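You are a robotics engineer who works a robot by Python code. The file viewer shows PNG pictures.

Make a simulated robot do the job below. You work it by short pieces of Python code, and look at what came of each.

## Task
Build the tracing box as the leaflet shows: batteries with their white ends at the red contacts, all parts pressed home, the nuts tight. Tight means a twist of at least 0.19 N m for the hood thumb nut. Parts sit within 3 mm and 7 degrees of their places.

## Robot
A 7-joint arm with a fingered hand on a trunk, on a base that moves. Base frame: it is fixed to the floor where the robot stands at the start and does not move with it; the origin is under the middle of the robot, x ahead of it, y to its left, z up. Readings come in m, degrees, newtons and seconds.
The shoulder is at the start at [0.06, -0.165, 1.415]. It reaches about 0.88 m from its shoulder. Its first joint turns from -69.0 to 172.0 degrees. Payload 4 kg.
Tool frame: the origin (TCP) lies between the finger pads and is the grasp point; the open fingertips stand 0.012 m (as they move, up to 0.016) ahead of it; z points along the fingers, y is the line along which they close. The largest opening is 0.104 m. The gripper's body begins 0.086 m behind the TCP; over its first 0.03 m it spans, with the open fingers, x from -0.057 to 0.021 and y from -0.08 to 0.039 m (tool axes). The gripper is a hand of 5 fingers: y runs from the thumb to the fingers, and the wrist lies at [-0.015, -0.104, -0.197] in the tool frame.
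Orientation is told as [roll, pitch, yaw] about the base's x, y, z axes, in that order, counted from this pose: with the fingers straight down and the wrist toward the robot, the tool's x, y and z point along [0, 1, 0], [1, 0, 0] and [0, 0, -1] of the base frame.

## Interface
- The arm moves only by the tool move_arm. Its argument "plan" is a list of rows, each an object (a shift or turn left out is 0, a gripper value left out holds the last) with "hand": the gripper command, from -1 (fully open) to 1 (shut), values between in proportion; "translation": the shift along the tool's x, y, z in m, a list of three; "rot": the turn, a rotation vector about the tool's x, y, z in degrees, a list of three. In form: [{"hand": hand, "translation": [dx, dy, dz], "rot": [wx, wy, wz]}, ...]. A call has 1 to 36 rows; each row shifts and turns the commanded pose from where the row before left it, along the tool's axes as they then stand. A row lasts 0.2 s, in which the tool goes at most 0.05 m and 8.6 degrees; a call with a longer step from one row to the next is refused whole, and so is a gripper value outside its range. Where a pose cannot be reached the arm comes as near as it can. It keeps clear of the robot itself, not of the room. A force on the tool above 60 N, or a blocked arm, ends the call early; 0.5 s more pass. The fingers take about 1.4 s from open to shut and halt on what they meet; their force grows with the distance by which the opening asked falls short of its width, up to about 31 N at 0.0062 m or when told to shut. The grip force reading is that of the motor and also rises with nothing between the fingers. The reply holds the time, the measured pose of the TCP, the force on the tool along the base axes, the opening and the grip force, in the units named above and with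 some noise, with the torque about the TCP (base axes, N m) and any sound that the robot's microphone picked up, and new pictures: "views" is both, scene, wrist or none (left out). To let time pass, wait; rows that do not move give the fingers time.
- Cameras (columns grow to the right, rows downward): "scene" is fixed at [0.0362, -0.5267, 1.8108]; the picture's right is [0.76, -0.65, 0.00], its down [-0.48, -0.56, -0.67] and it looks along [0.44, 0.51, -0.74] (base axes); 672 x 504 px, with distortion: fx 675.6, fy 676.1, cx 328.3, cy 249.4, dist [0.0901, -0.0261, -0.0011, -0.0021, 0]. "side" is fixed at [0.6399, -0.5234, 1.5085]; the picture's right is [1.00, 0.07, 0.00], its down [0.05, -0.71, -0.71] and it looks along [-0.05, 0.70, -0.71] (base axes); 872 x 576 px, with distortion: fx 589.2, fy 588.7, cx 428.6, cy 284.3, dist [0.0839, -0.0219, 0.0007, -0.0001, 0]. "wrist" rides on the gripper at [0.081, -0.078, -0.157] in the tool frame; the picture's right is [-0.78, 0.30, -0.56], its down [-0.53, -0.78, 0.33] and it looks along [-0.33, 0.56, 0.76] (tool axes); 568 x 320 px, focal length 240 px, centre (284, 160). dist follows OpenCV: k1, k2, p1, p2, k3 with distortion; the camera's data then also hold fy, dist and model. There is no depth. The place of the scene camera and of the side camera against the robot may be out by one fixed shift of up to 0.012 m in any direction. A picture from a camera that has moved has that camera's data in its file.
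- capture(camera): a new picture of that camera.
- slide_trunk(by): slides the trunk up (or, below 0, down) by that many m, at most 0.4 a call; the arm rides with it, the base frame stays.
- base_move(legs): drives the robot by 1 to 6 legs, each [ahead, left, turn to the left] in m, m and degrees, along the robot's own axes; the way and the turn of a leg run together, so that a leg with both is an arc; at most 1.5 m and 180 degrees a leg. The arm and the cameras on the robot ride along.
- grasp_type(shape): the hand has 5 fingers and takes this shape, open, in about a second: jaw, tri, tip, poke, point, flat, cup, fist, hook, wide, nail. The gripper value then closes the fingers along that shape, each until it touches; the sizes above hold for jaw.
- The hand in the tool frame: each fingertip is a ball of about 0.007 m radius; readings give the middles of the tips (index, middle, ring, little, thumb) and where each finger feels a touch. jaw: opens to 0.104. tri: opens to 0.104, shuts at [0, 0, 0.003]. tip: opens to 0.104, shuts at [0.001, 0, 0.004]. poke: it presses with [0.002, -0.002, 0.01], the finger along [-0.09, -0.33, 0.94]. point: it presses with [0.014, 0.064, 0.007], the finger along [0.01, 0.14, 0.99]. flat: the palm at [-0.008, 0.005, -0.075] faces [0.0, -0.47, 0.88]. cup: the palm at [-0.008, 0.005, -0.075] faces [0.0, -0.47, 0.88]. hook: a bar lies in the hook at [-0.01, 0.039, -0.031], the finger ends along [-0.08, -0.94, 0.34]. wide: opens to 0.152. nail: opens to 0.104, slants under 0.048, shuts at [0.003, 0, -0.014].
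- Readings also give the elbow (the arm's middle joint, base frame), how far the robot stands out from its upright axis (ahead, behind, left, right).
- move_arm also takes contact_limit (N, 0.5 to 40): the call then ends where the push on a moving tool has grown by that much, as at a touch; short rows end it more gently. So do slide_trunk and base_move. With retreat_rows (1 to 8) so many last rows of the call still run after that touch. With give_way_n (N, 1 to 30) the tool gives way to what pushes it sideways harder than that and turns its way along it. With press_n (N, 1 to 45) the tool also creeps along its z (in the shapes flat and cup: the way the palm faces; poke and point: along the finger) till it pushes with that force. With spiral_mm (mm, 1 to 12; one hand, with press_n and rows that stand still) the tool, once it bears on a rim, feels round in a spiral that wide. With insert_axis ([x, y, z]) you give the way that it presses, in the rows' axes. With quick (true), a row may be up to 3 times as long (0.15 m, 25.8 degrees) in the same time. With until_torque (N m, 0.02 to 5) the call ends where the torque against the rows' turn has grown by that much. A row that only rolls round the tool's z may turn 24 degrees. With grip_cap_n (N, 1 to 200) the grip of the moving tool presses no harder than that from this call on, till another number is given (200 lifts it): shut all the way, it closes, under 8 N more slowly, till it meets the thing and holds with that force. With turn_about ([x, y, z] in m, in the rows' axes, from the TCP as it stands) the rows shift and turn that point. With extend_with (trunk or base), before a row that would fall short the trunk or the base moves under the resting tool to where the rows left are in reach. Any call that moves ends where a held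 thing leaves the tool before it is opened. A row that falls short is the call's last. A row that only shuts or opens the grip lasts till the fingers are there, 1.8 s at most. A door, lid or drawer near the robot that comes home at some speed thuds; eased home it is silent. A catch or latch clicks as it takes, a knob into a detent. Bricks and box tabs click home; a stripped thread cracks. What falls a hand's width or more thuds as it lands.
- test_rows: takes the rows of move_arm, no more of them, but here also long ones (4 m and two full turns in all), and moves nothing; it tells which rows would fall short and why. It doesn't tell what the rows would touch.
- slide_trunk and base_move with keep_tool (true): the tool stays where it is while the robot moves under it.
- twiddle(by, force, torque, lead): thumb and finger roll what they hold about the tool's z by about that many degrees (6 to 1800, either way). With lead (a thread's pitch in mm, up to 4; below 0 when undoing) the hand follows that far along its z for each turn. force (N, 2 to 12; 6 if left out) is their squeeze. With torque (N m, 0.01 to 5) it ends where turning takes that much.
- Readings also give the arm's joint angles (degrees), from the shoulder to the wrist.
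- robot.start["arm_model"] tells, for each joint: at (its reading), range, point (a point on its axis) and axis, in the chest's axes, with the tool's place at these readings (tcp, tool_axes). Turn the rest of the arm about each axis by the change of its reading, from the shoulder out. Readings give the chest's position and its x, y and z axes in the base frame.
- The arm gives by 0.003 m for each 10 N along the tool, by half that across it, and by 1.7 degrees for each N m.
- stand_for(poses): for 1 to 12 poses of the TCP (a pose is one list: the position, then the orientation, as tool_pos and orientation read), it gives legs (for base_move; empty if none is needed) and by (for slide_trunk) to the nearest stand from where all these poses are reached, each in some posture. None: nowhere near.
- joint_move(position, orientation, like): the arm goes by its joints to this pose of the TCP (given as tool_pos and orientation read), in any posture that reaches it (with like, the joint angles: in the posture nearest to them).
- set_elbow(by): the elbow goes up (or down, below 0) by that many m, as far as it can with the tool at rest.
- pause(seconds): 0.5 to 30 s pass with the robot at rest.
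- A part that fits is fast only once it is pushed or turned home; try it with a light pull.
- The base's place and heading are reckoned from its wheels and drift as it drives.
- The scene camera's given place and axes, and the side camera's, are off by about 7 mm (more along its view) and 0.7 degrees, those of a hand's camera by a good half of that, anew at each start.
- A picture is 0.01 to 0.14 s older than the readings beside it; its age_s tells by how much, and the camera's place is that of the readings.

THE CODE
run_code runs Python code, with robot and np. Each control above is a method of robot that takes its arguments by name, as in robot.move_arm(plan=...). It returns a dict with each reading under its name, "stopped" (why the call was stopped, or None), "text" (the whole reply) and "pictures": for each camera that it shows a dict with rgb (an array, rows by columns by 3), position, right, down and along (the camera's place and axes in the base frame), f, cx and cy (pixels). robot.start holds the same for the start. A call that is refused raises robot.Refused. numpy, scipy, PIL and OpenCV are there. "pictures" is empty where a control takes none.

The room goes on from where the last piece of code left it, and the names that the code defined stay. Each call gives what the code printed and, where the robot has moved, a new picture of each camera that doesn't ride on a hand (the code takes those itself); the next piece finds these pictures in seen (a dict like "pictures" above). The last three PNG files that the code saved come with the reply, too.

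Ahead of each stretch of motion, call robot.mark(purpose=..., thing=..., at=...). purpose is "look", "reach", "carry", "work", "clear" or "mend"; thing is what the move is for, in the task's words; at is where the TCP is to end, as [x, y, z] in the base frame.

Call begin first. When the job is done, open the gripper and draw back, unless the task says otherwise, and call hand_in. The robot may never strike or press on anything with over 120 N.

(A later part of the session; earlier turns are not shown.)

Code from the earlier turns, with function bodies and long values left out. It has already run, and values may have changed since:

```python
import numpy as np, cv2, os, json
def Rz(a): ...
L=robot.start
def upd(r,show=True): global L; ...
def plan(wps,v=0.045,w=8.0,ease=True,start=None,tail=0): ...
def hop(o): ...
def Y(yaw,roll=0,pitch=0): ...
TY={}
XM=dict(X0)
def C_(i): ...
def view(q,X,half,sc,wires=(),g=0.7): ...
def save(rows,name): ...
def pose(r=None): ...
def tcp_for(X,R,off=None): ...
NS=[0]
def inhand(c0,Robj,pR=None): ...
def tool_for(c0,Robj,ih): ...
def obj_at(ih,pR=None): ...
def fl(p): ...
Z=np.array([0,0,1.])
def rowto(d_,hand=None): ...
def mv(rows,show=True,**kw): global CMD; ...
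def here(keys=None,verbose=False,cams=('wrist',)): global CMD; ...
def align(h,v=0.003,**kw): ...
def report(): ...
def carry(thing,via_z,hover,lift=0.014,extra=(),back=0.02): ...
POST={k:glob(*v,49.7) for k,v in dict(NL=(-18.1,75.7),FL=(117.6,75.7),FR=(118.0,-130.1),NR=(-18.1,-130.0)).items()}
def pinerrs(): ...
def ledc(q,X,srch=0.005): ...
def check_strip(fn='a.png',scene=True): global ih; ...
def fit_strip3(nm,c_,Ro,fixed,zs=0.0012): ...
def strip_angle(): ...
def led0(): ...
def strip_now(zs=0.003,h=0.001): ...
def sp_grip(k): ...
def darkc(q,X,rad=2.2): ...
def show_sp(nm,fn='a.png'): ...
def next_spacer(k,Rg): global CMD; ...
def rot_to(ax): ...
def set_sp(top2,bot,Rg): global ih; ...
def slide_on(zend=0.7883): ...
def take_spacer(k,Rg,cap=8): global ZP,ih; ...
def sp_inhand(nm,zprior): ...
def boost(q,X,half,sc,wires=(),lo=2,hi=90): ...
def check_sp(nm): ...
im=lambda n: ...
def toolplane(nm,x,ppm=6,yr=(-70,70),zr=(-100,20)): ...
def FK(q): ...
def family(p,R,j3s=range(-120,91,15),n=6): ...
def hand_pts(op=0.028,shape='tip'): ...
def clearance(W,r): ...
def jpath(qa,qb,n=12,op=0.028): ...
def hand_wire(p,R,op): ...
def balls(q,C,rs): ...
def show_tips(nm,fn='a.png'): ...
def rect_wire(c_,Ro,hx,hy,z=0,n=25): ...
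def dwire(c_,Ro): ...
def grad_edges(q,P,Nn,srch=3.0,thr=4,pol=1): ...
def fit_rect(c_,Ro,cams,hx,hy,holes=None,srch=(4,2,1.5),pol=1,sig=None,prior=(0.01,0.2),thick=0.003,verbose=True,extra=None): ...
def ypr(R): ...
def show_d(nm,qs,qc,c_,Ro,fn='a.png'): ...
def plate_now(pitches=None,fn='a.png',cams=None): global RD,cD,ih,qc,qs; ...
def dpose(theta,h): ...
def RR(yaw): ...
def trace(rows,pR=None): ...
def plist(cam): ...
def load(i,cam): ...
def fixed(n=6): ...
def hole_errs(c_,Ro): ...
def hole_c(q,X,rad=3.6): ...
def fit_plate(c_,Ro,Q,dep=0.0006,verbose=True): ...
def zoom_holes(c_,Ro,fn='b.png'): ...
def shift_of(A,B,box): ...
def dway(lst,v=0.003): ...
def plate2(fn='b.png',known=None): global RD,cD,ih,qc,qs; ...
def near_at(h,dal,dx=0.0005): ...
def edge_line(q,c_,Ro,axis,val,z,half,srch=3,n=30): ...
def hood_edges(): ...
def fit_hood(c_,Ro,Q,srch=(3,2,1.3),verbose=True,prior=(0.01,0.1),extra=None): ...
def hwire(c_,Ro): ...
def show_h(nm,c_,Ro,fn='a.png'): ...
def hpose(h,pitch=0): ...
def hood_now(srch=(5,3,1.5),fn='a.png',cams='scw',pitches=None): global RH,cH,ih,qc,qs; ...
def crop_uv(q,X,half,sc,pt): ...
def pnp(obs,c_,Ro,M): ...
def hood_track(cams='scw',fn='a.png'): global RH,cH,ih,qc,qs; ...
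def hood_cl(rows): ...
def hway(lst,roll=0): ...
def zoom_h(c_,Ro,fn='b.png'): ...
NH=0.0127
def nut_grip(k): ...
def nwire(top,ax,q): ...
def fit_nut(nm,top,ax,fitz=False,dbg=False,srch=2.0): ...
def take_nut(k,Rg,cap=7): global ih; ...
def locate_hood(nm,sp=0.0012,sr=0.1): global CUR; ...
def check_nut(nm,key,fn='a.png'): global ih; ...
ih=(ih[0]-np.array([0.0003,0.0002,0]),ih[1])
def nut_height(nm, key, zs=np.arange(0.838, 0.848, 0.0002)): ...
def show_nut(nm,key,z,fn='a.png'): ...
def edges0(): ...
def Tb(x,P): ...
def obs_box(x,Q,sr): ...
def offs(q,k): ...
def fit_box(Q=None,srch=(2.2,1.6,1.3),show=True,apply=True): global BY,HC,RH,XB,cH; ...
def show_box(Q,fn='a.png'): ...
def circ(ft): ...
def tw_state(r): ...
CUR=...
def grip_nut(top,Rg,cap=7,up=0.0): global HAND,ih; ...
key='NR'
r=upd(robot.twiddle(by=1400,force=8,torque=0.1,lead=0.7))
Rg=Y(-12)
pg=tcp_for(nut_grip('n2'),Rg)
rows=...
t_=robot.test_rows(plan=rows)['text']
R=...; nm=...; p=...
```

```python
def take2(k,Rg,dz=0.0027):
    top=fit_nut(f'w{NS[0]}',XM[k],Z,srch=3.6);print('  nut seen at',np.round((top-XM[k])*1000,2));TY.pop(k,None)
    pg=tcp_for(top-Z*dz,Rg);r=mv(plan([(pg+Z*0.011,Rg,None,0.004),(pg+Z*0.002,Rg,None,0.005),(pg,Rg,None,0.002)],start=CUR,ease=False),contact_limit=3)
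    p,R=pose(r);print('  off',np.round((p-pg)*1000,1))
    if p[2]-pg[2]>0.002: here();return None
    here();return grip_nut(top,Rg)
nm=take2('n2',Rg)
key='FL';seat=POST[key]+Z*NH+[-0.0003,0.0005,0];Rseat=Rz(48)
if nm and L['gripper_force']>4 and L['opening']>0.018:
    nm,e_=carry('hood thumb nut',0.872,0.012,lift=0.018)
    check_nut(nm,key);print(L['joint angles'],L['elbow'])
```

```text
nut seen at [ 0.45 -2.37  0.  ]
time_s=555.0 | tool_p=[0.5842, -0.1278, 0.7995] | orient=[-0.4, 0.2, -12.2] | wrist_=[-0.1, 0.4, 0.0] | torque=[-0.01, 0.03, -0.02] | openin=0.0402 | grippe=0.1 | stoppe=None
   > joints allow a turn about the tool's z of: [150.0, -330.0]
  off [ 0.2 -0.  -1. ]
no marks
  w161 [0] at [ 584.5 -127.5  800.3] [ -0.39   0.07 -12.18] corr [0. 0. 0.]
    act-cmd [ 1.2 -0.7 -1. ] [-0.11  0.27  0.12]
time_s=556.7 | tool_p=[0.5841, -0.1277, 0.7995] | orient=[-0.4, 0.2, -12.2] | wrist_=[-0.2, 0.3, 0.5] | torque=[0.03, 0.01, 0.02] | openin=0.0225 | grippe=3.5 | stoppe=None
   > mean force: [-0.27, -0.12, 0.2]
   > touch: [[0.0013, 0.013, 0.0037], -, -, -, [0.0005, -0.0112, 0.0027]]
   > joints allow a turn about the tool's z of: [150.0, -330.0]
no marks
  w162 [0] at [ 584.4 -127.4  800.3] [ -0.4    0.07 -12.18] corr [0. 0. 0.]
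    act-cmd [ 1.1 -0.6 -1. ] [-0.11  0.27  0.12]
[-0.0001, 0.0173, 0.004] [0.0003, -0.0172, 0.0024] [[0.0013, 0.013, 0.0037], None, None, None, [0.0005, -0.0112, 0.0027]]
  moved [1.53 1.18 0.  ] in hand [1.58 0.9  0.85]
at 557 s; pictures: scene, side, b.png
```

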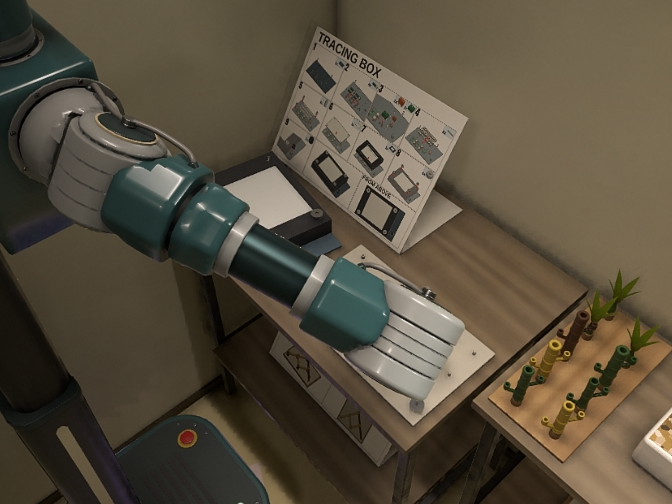

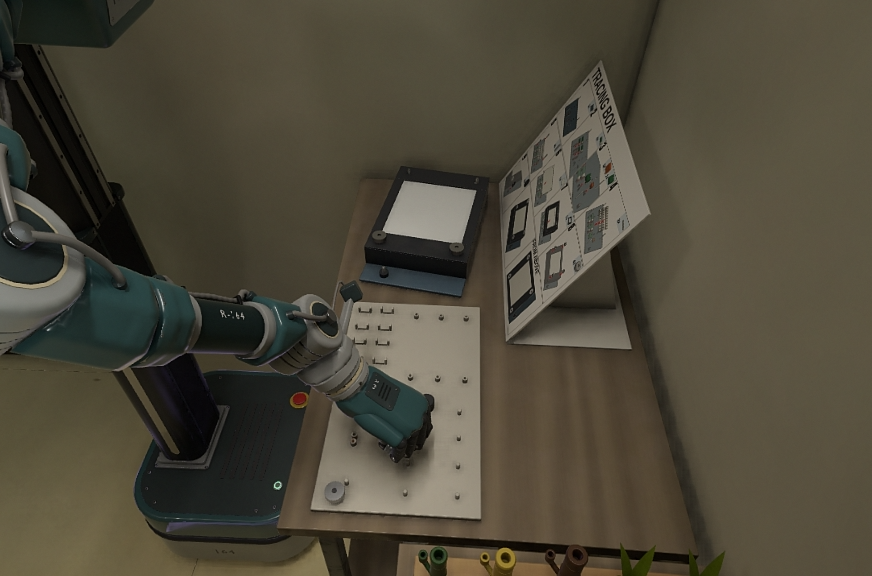

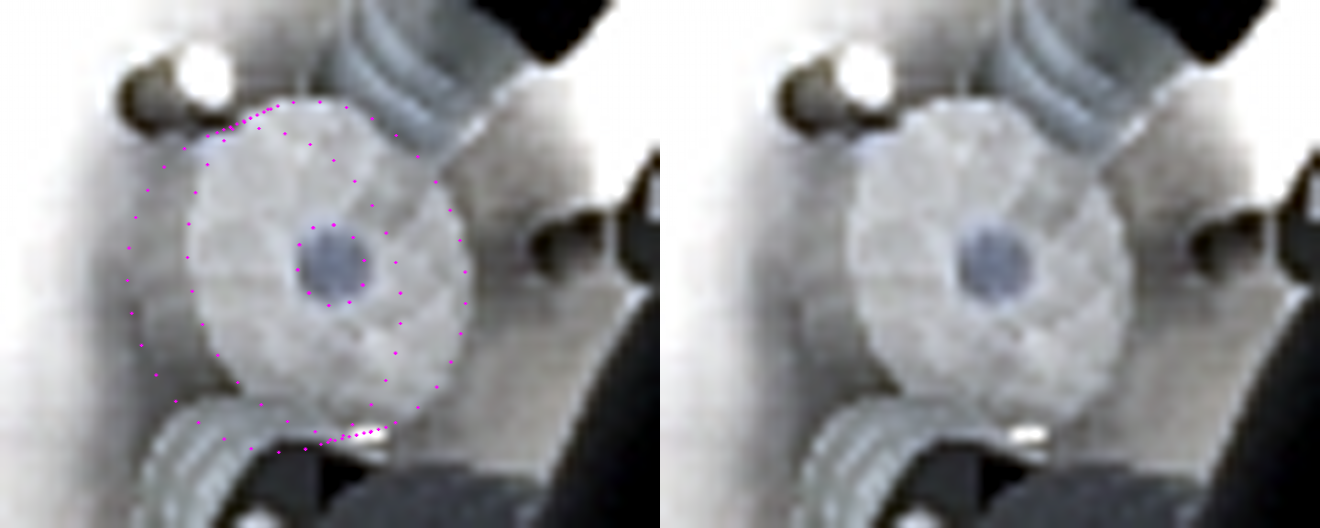

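```python
nm,e_=carry('hood thumb nut',0.872,0.012,lift=0.018)
check_nut(nm,key);print(L['joint angles'],L['elbow'])
```

```text
time_s=561.7 | tool_p=[0.6819, 0.4185, 0.8658] | orient=[-0.6, -0.1, 47.9] | wrist_=[-0.4, -0.4, -0.3] | torque=[-0.02, -0.01, 0.0] | openin=0.0231 | grippe=3.4 | stoppe=None
   > touch: [[0.0018, 0.0134, 0.0031], -, -, -, [0.0021, -0.0119, 0.0032]]
   > joints allow a turn about the tool's z of: [70.0, -10.0]
no marks
  w163 [0] at [682.  419.3 865.8] [-0.5  -0.12 47.93] corr [0. 0. 0.]
    act-cmd [ 0.5 -0.4 -0.2] [-0.04  0.06  0.23]
  err [ 0.31 -0.03 14.32] [ 0.07 -0.2   0.11]
  in-hand drift [ 0.35  0.24 -0.  ]
  nut bottom - tip [-0.19  0.83 14.32]
[68.3, -5.7, -112.0, 60.6, 49.5, -32.3, 46.1] [0.5191, 0.0661, 1.2115]
at 562 s; pictures: scene, side, a.png
```

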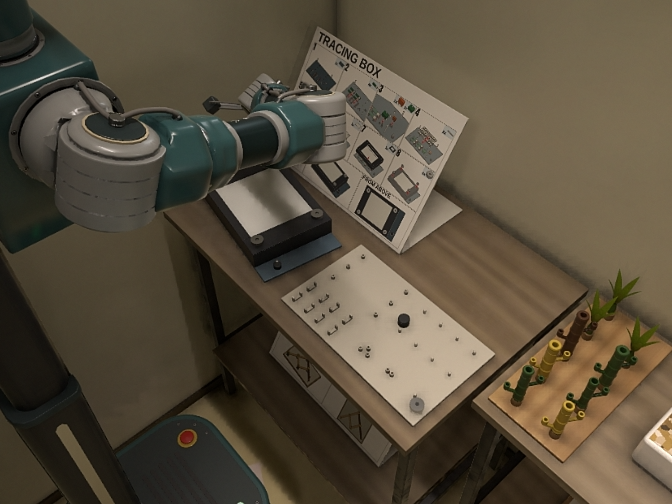

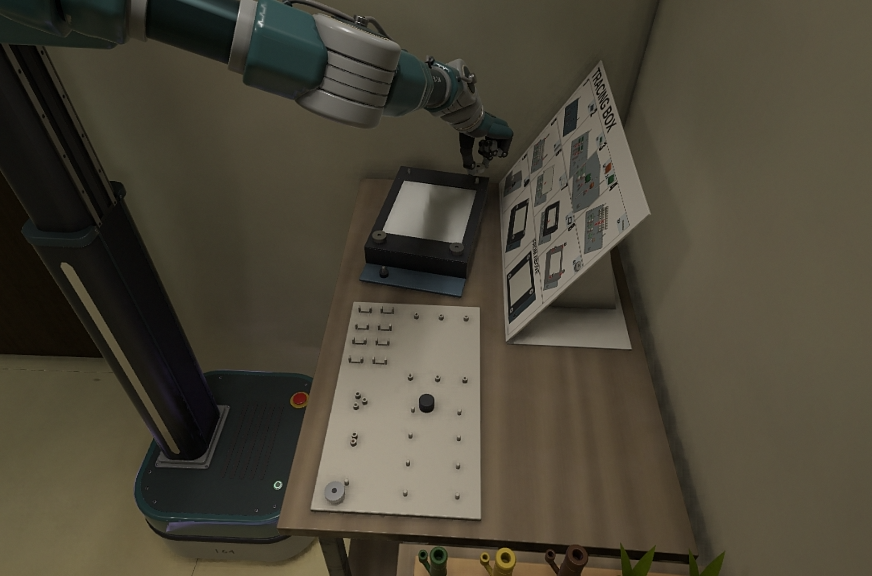

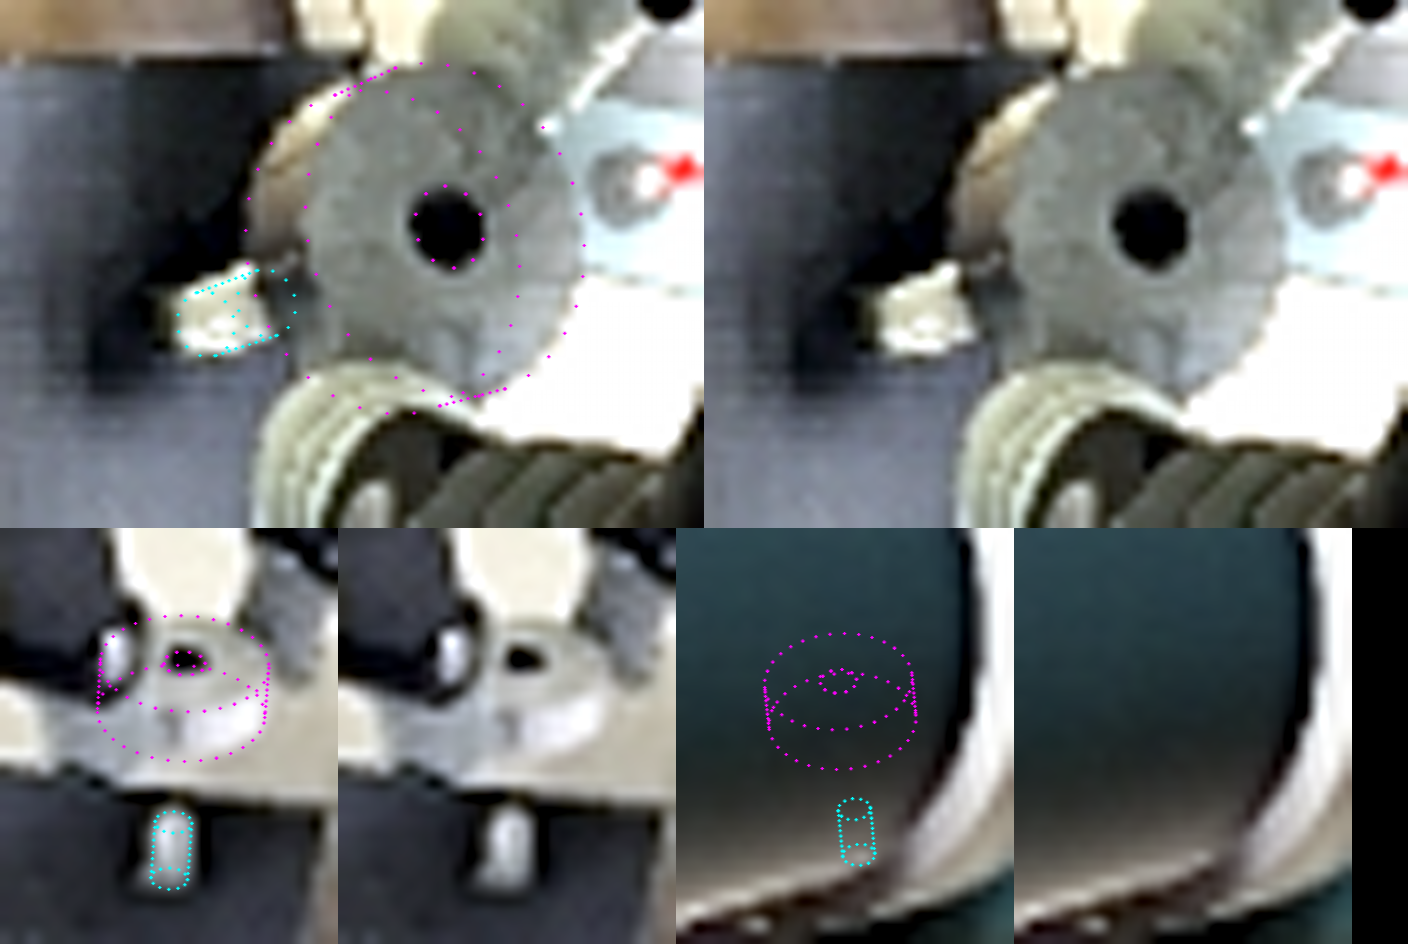

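```python
def slide_on(key,corr=(0,0)):
    global ih
    nm,e_=align(0.003,v=0.005)
    c_,Ro=obj_at(ih);t2=fit_nut(nm,c_,Ro[:,2],srch=1.6);ih=inhand(t2,Ro)
    e=(t2-seat);print('  off',np.round(e*1000,2));check_nut(nm,key,'b.png')
    if np.linalg.norm(e[:2])>0.0025: return None
    d_=-np.r_[e[:2],0]*0.6 if np.linalg.norm(e[:2])>0.0005 else np.zeros(3)
    n_=int(round((e[2]+0.0072-0.0008)/0.0016))
    r=mv([rowto(d_-Z*0.0008)]+[rowto(-Z*(e[2]+0.0072-0.0008)/n_) for i in range(n_)],contact_limit=2.5)
    nm,e_=report();check_nut(nm,key);return nm
nm=slide_on(key)
```

```text
time_s=563.0 | tool_p=[0.6818, 0.4182, 0.8541] | orient=[-0.4, -0.1, 47.4] | wrist_=[-0.5, -0.6, 0.4] | torque=[0.0, -0.02, 0.02] | openin=0.0231 | grippe=3.2 | stoppe=None
   > touch: [[0.0016, 0.0128, 0.0038], -, -, -, [0.002, -0.0119, 0.0031]]
   > joints allow a turn about the tool's z of: [60.0, -10.0]
no marks
  w164 [0] at [681.6 418.5 853.5] [-0.35 -0.06 47.44] corr [0. 0. 0.]
    act-cmd [ 0.3 -0.9 -1.2] [ 0.09  0.01 -0.15]
  err [-0.1  -0.55  2.02] [ 0.13 -0.05 -0.39]
  off [-0.6  -0.63  2.02]
  in-hand drift [0. 0. 0.]
  nut bottom - tip [-0.86 -0.24  2.02]
time_s=564.5 | tool_p=[0.6823, 0.4173, 0.8432] | orient=[-0.5, 0.0, 47.4] | wrist_=[-0.2, -0.4, -0.1] | torque=[-0.01, 0.0, -0.04] | openin=0.0231 | grippe=2.9 | stoppe=None
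   > touch: [[0.0025, 0.013, 0.0044], -, -, -, [0.0012, -0.0118, 0.0028]]
   > joints allow a turn about the tool's z of: [60.0, -10.0]
no marks
  w165 [0] at [682.2 418.6 843.6] [-0.36 -0.03 47.43] corr [0. 0. 0.]
    act-cmd [ 0.5 -1.1 -2. ] [ 0.06  0.03 -0.16]
  err [ 0.02 -0.44 -7.92] [ 0.1  -0.03 -0.4 ]
  in-hand drift [-0.08  0.12  0.  ]
  nut bottom - tip [-0.23  0.08 -7.92]
at 565 s; pictures: scene, side, b.png, a.png
```

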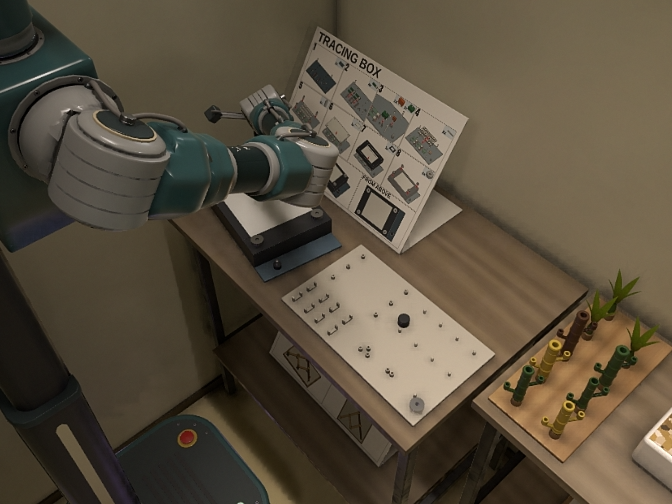

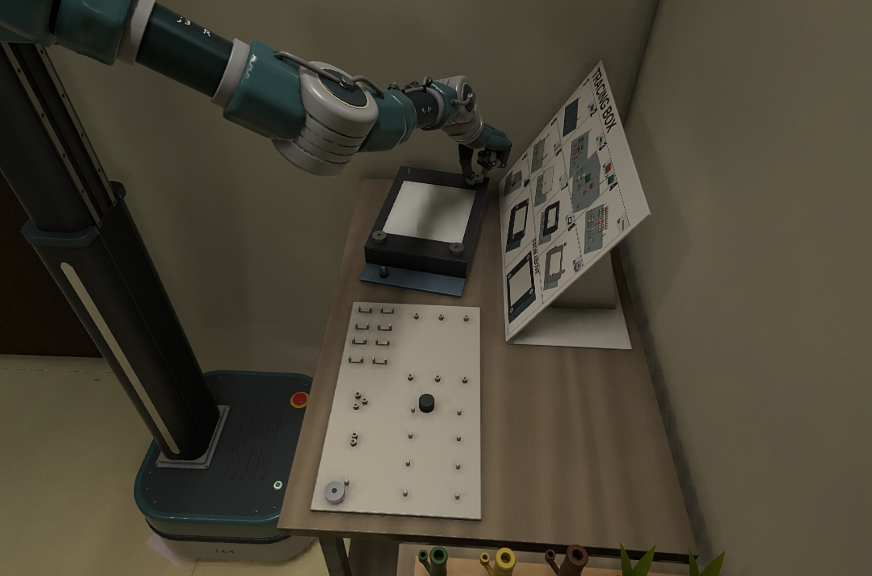

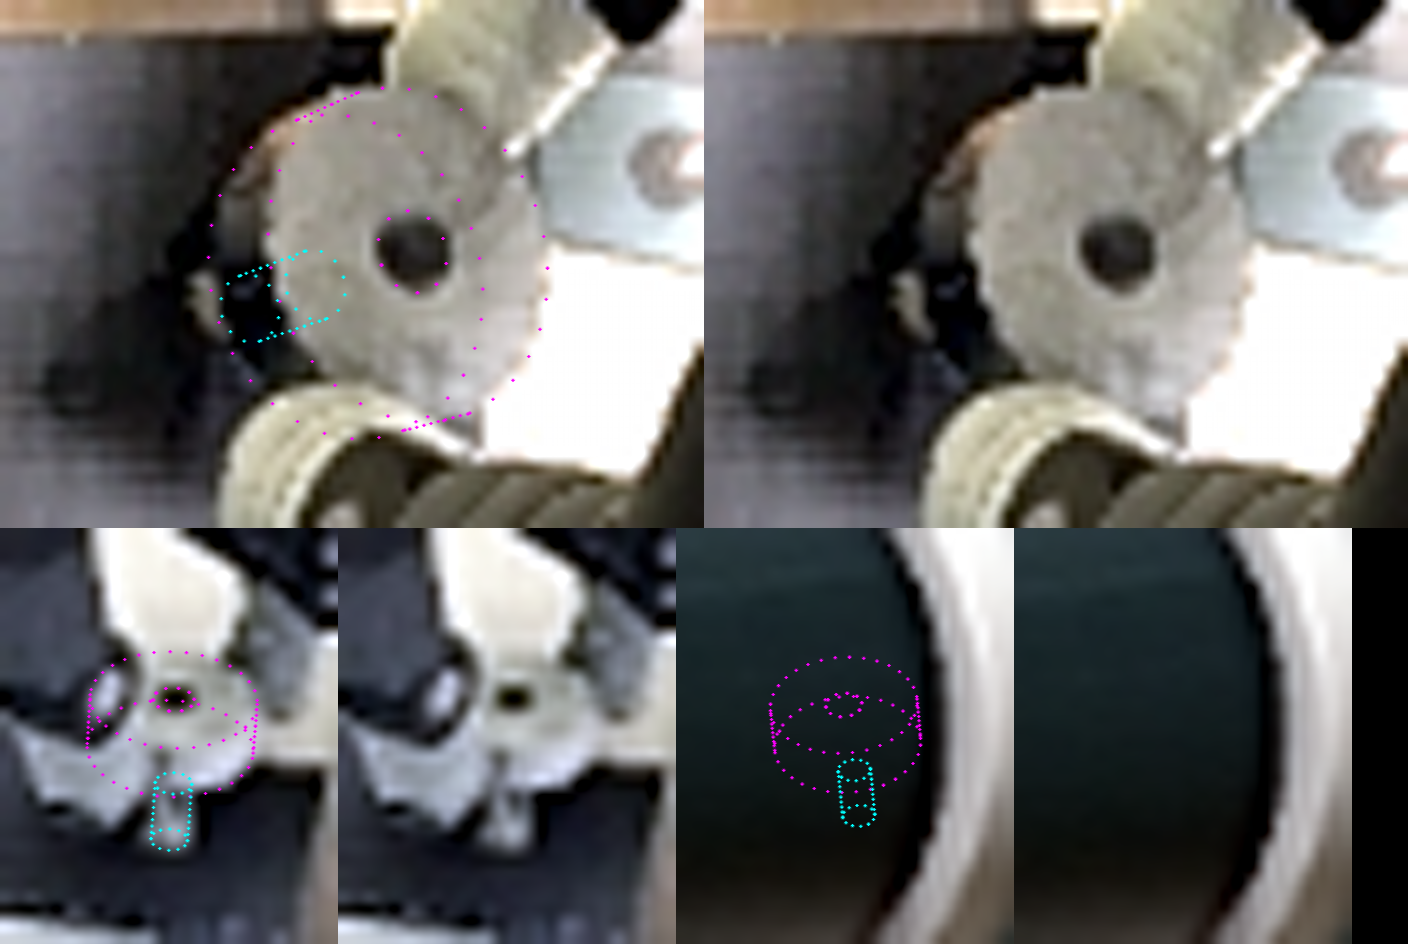

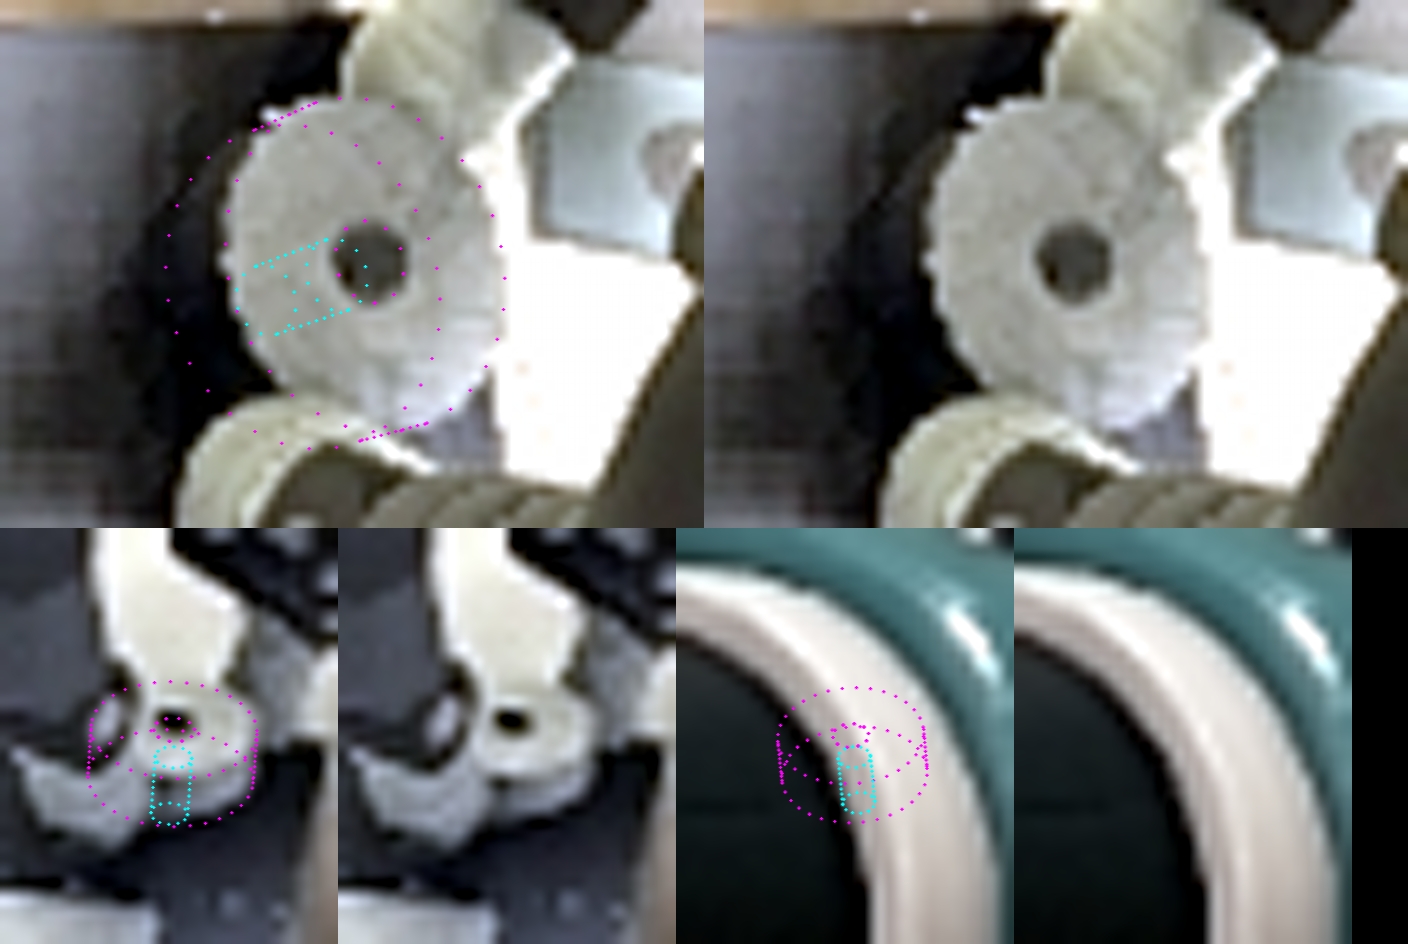

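```python
robot.mark(purpose='work',thing='hood thumb nut',at=fl(CUR[0]-Z*0.0025))
r=upd(robot.twiddle(by=1260,force=9,lead=0.6)); CMD=None
print(r['text'])
nm,p,R=here();print(nut_height(nm,key));show_nut(nm,key,0.8404);Q=fit_box(show=False)
```

```text
time_s=646.7 | tool_p=[0.6773, 0.4171, 0.8407] | orient=[-0.2, 0.1, 7.3] | wrist_=[-0.2, -1.4, 0.4] | torque=[0.0, 0.03, -0.04] | openin=0.0343 | grippe=0.0 | stoppe=None
   > mean force: [0.4, -0.55, -0.3]
   > fingers rolled: 1250.0
   > strokes: 29
time_s: 646.7
tool_pos: [0.6773, 0.4171, 0.8407]
orientation: [-0.2, 0.1, 7.3]
wrist_force: [-0.2, -1.4, 0.4]
mean force: [0.4, -0.55, -0.3]
torque: [0.0, 0.03, -0.04]
opening: 0.0343
gripper_force: 0.0
shape: tip
fingertips: [[-0.0004, 0.022, 0.0033], [-0.0085, -0.004, -0.047], [-0.0255, -0.0072, -0.0565], [-0.037, -0.0077, -0.0616], [-0.0002, -0.0231, 0.0024]]
joint angles: [40.9, -13.4, -73.5, 53.7, 1.4, -63.9, 67.6]
elbow: [0.4242, 0.1141, 1.1062]
trunk travel left (down, up): [-0.841, 0.069]
robot x, y, heading: [0.1472, 0.1735, 0.3]
stands out: [0.578, 0.24, 0.266, 0.24]
chest position: [0.1528, 0.1787, 1.3444]
chest axes: [[1.0, 0.0026, -0.0024], [-0.0026, 1.0, -0.0001], [0.0024, 0.0001, 1.0]]
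fingers rolled: 1250.0
strokes: 29
no marks
  w166 [0] at [677.3 417.7 840.8] [-0.19  0.09  7.23] corr [0. 0. 0.]
    cmd reset
(np.float64(0.8382), np.float64(-0.0007999999999999995))
  box [-8.65  1.52] -2.37 change [0.35 0.11] -0.07
at 647 s; pictures: scene, side, a.png
```

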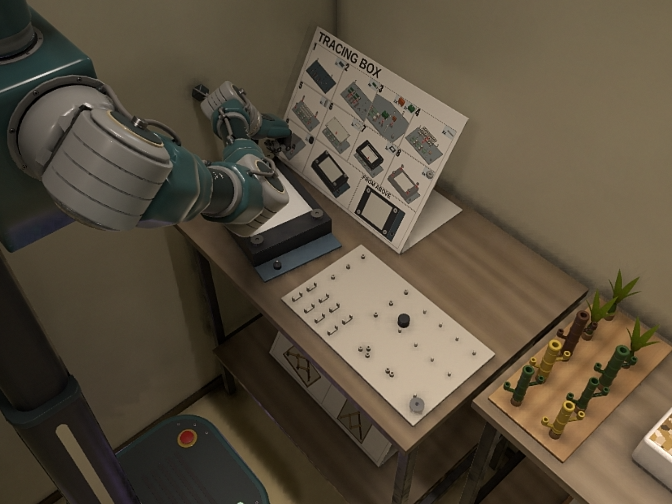

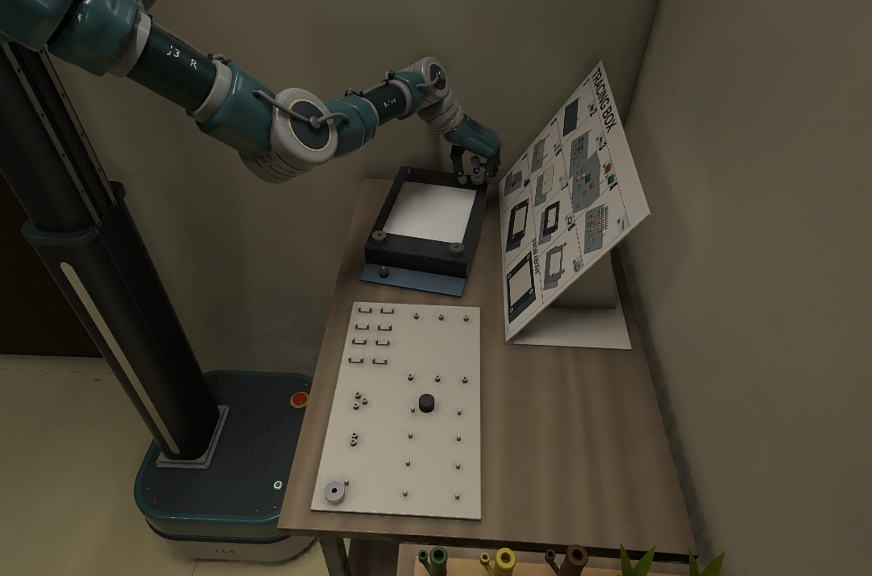

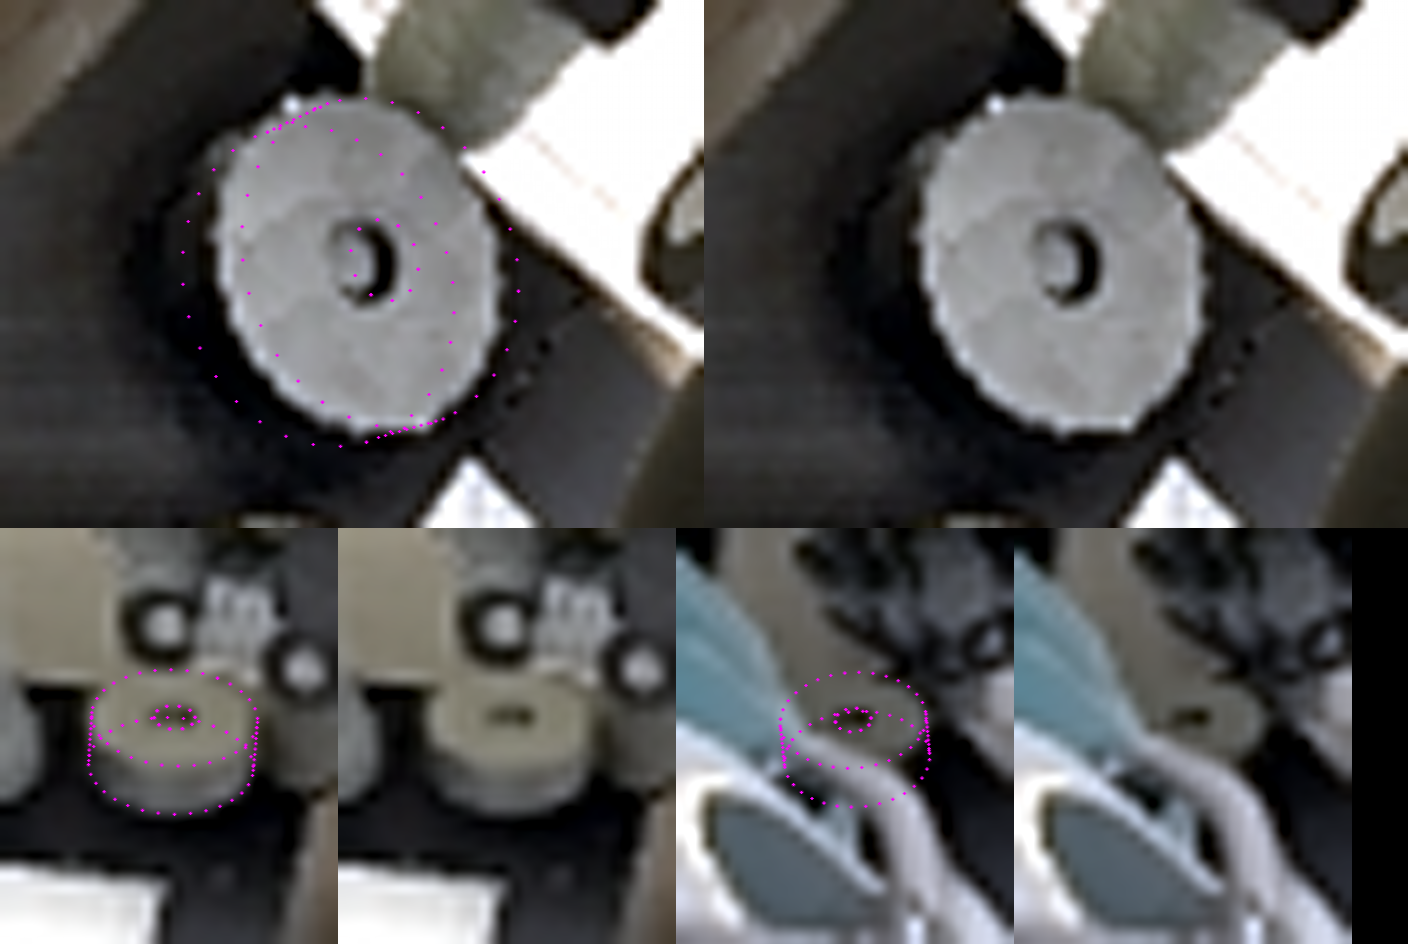

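```python
qs,qc=Q;p,R=CUR;cam=C_(nm)['position'];print(np.round(cam*1000,1))
g=np.array([[x,0.503,z] for x in np.arange(0.54,0.64,0.01) for z in np.arange(0.96,1.05,0.01)])
save([[boost(qc,cam,(30,26),11,[cam[None],np.array([[cam[0],0.503,cam[2]]])],hi=99),boost(qs,cam,(30,26),11,[cam[None]],hi=99)],[view(C_(nm),POST['FL'],(284,160),2,[],g=0.55)]],'a.png')
```

```text
[588.1 490.3 998.8]
at 647 s; pictures: a.png
```

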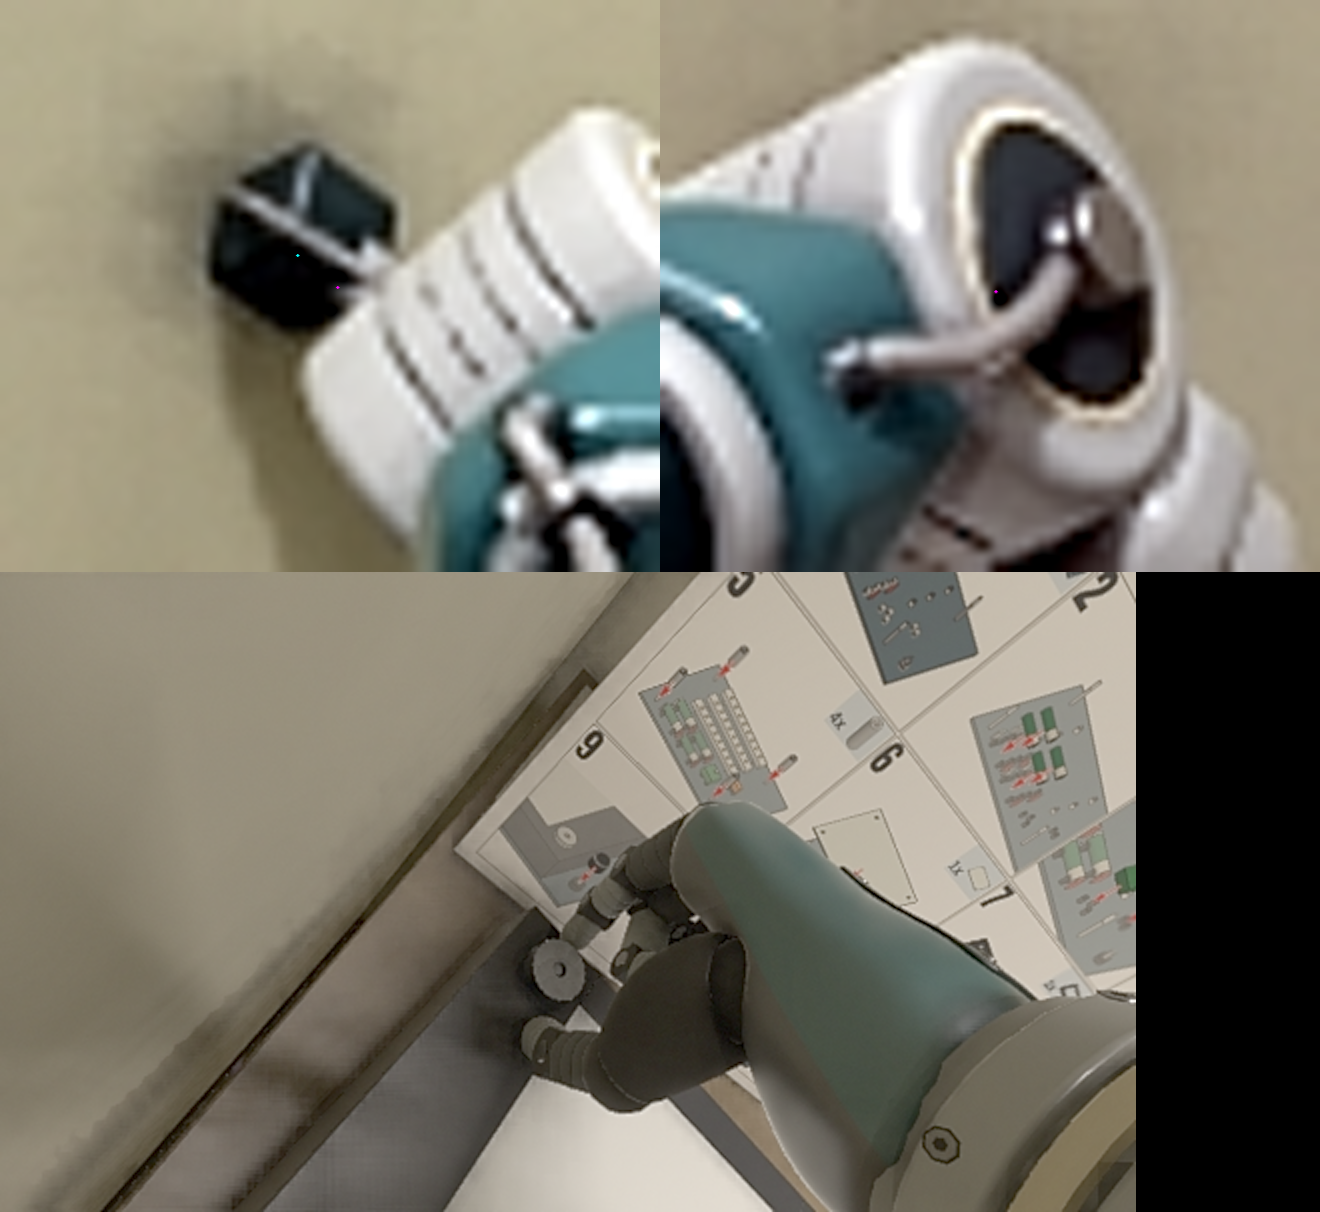

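```python
HAND=hop(0.0343)
Rg=Y(-15)
pg=tcp_for(nut_grip('n4'),Rg);p,R=CUR
rows=plan([(p+[0.002,-0.001,0.007],Y(13),None,0.007),(p+[0.002,-0.003,0.024],Y(20),hop(0.040),0.014),(np.r_[p[:2]+(pg-p)[:2]*0.08,0.874],Y(20),None,0.035),(np.r_[0.575,0.12,0.872],Y(0),None,0.046),(np.r_[pg[:2]+[0.008,0.035],0.85],Rg,None,0.046),(pg+Z*0.032,Rg,None,0.025),(pg+Z*0.017,Rg,None,0.012)],start=CUR,tail=1)
t_=robot.test_rows(plan=rows)['text'];print(len(rows),t_)
if t_.startswith('every row'):
    robot.mark(purpose='reach',thing='hood thumb nut',at=fl(pg))
    mv(rows);nm,p,R=here();print(L['fingertips'],L['joint angles'],L['elbow'])
    top=fit_nut(nm,XM['n4'],Z,srch=3.6);print(np.round((top-XM['n4'])*1000,2))
    q=C_(nm);save([[boost(q,top,(50,40),7,[nwire(top,Z,q)]),boost(q,top,(50,40),7)]],'a.png')
    Q=fit_box(show=False);show_box(Q,'b.png')
```

```text
21 every row is in reach
fingertips at the last pose, as now bent (base frame): [[0.534, -0.207, 0.815], [0.505, -0.209, 0.866], [0.498, -0.223, 0.875], [0.494, -0.235, 0.881], [0.489, -0.195, 0.816]]
time_s=651.9 | tool_p=[0.5118, -0.2006, 0.8168] | orient=[0.2, -0.1, -15.0] | wrist_=[0.2, 0.6, 0.3] | torque=[0.0, 0.03, -0.01] | openin=0.0404 | grippe=0.1 | stoppe=None
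   > joints allow a turn about the tool's z of: [140.0, -310.0]
no marks
  w167 [0] at [ 511.9 -200.4  817.2] [  0.13  -0.22 -15.03] corr [0. 0. 0.]
    act-cmd [ 1.2 -0.5  0.3] [ 0.06 -0.25 -0.03]
[[0.0002, 0.0271, 0.0043], [-0.0097, -0.0036, -0.0467], [-0.0255, -0.0072, -0.0565], [-0.0355, -0.0079, -0.0618], [0.0009, -0.0263, 0.0024]] [14.9, 77.5, -71.8, 105.7, -6.9, -36.7, 104.4] [0.2402, -0.3173, 1.2573]
[ 0.   -2.33  0.  ]
  box [-8.87  1.51] -2.3 change [-0.22 -0.01] 0.07
at 652 s; pictures: scene, side, a.png, b.png
```

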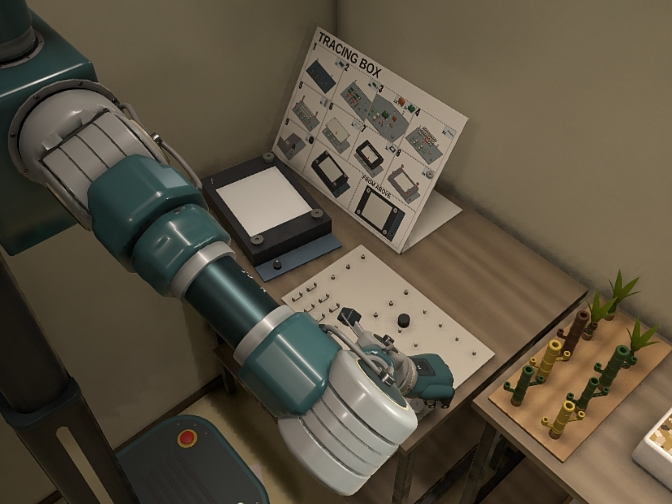

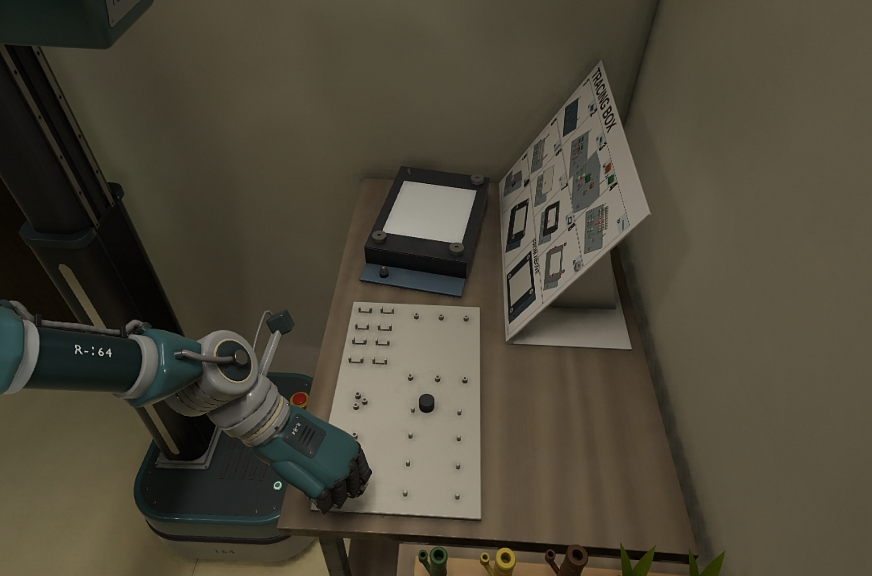

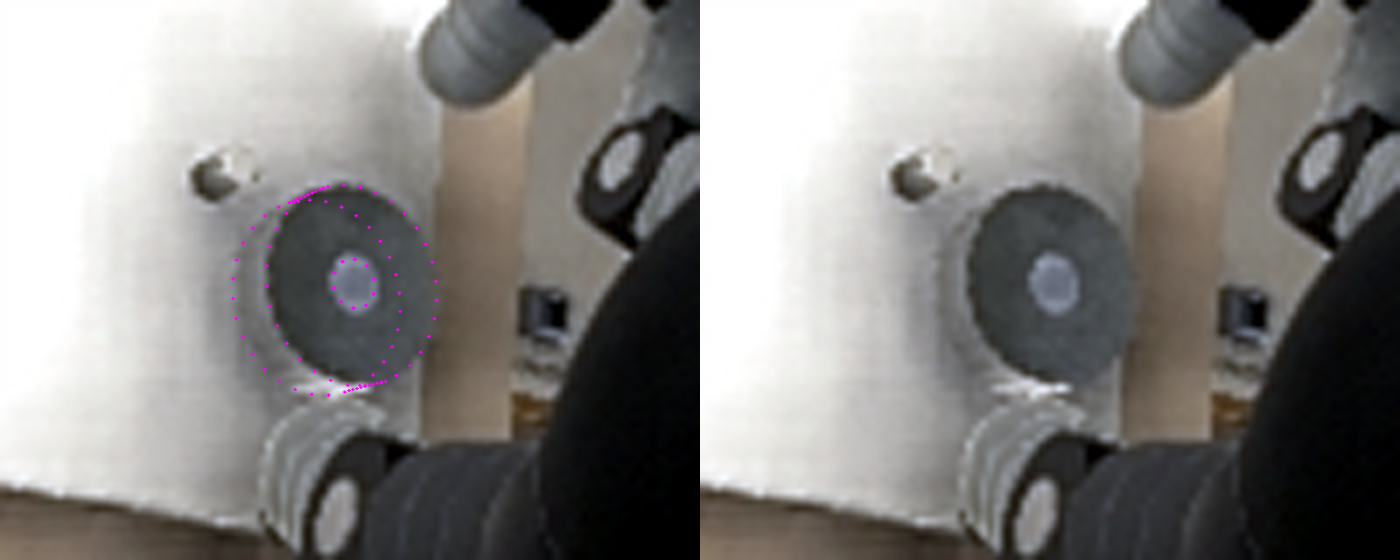

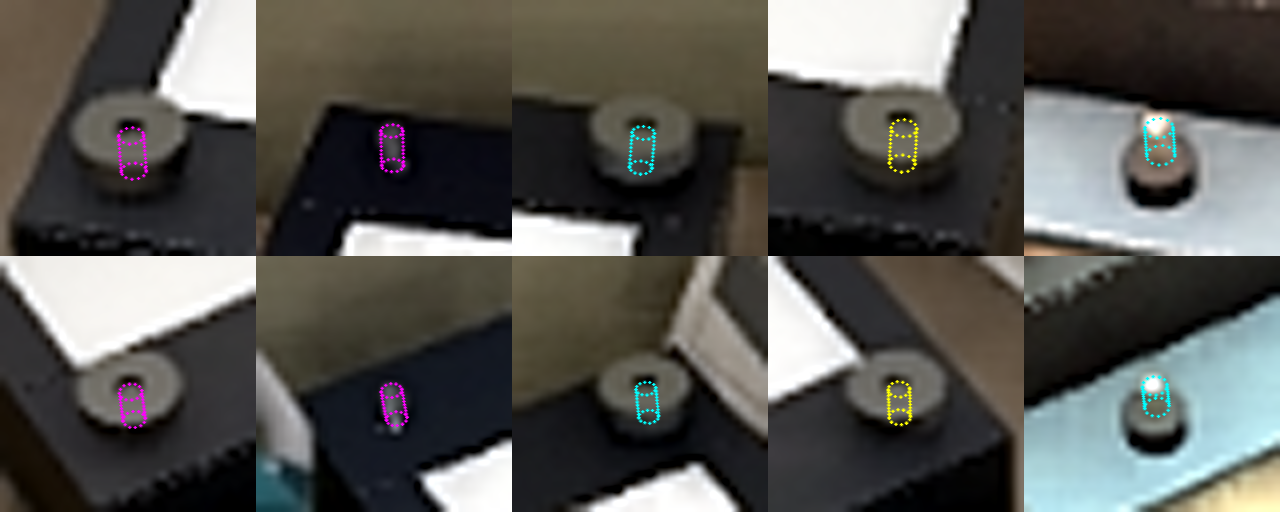

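```python
nm=take2('n4',Rg)
key='NL';seat=POST[key]+Z*NH+[-0.0004,0.0003,0];Rseat=Rz(48);print(np.round(seat*1000,1))
if nm and L['gripper_force']>2.5 and L['opening']>0.018:
    pt,Rt=tool_for(seat,Rseat,ih)
    nm,e_=carry('hood thumb nut',0.872,0.012,lift=0.018,extra=[(np.array([0.525,0.05,0.872]),Y(2),None,0.046),(np.array([0.54,0.34,0.872]),Y(42),None,0.046)])
    check_nut(nm,key);print(L['joint angles'],L['elbow'])
```

```text
  nut seen at [ 0.   -2.33  0.  ]
time_s=653.4 | tool_p=[0.5118, -0.2022, 0.8012] | orient=[-0.3, 0.1, -14.9] | wrist_=[0.3, -0.2, -0.6] | torque=[0.0, -0.01, 0.02] | openin=0.0404 | grippe=0.1 | stoppe=None
   > joints allow a turn about the tool's z of: [150.0, -310.0]
  off [ 1.1 -0.   0.7]
no marks
  w168 [0] at [ 511.9 -202.4  801.3] [ -0.31   0.05 -14.99] corr [0. 0. 0.]
    act-cmd [ 2.5 -0.7  1.1] [-0.22 -0.12 -0.02]
time_s=655.1 | tool_p=[0.5118, -0.2025, 0.8014] | orient=[-0.3, 0.1, -14.9] | wrist_=[-0.2, 0.3, 0.5] | torque=[0.0, -0.01, 0.03] | openin=0.0213 | grippe=6.9 | stoppe=None
   > mean force: [0.0, -0.1, 0.23]
   > touch: [[0.0005, 0.0106, 0.0036], -, -, -, [0.0012, -0.0127, 0.0031]]
   > joints allow a turn about the tool's z of: [150.0, -310.0]
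no marks
  w169 [0] at [ 511.9 -202.7  801.5] [ -0.31   0.05 -15.  ] corr [0. 0. 0.]
    act-cmd [ 2.5 -1.   1.3] [-0.22 -0.12 -0.03]
[0.0002, 0.0159, 0.0036] [-0.0003, -0.0189, 0.0028] [[0.0005, 0.0106, 0.0036], None, None, None, [0.0012, -0.0127, 0.0031]]
  moved [0.55 0.72 0.  ] in hand [ 1.55 -0.94  2.03]
[547.3 443.2 850.7]
time_s=660.4 | tool_p=[0.5462, 0.4432, 0.8661] | orient=[-0.2, -0.1, 48.0] | wrist_=[0.5, 0.3, 0.3] | torque=[-0.02, -0.02, 0.02] | openin=0.0189 | grippe=7.7 | stoppe=None
   > touch: [[0.0015, 0.0114, 0.0046], -, -, -, [0.0006, -0.012, 0.0036]]
   > joints allow a turn about the tool's z of: [50.0, -100.0]
no marks
  w170 [0] at [545.7 443.3 866. ] [-0.17 -0.16 48.06] corr [0. 0. 0.]
    act-cmd [-0.7 -0.3  0.1] [ 0.02 -0.15  0.03]
  err [-3.4  -0.09 13.31] [ 0.25 -0.04  0.06]
  in-hand drift [ 0.35  0.75 -0.  ]
  nut bottom - tip [-3.74  1.02 13.31]
[43.9, -0.9, -89.4, 82.6, 18.1, -57.5, 45.6] [0.4435, 0.0389, 1.0997]
at 660 s; pictures: scene, side, b.png, a.png
```

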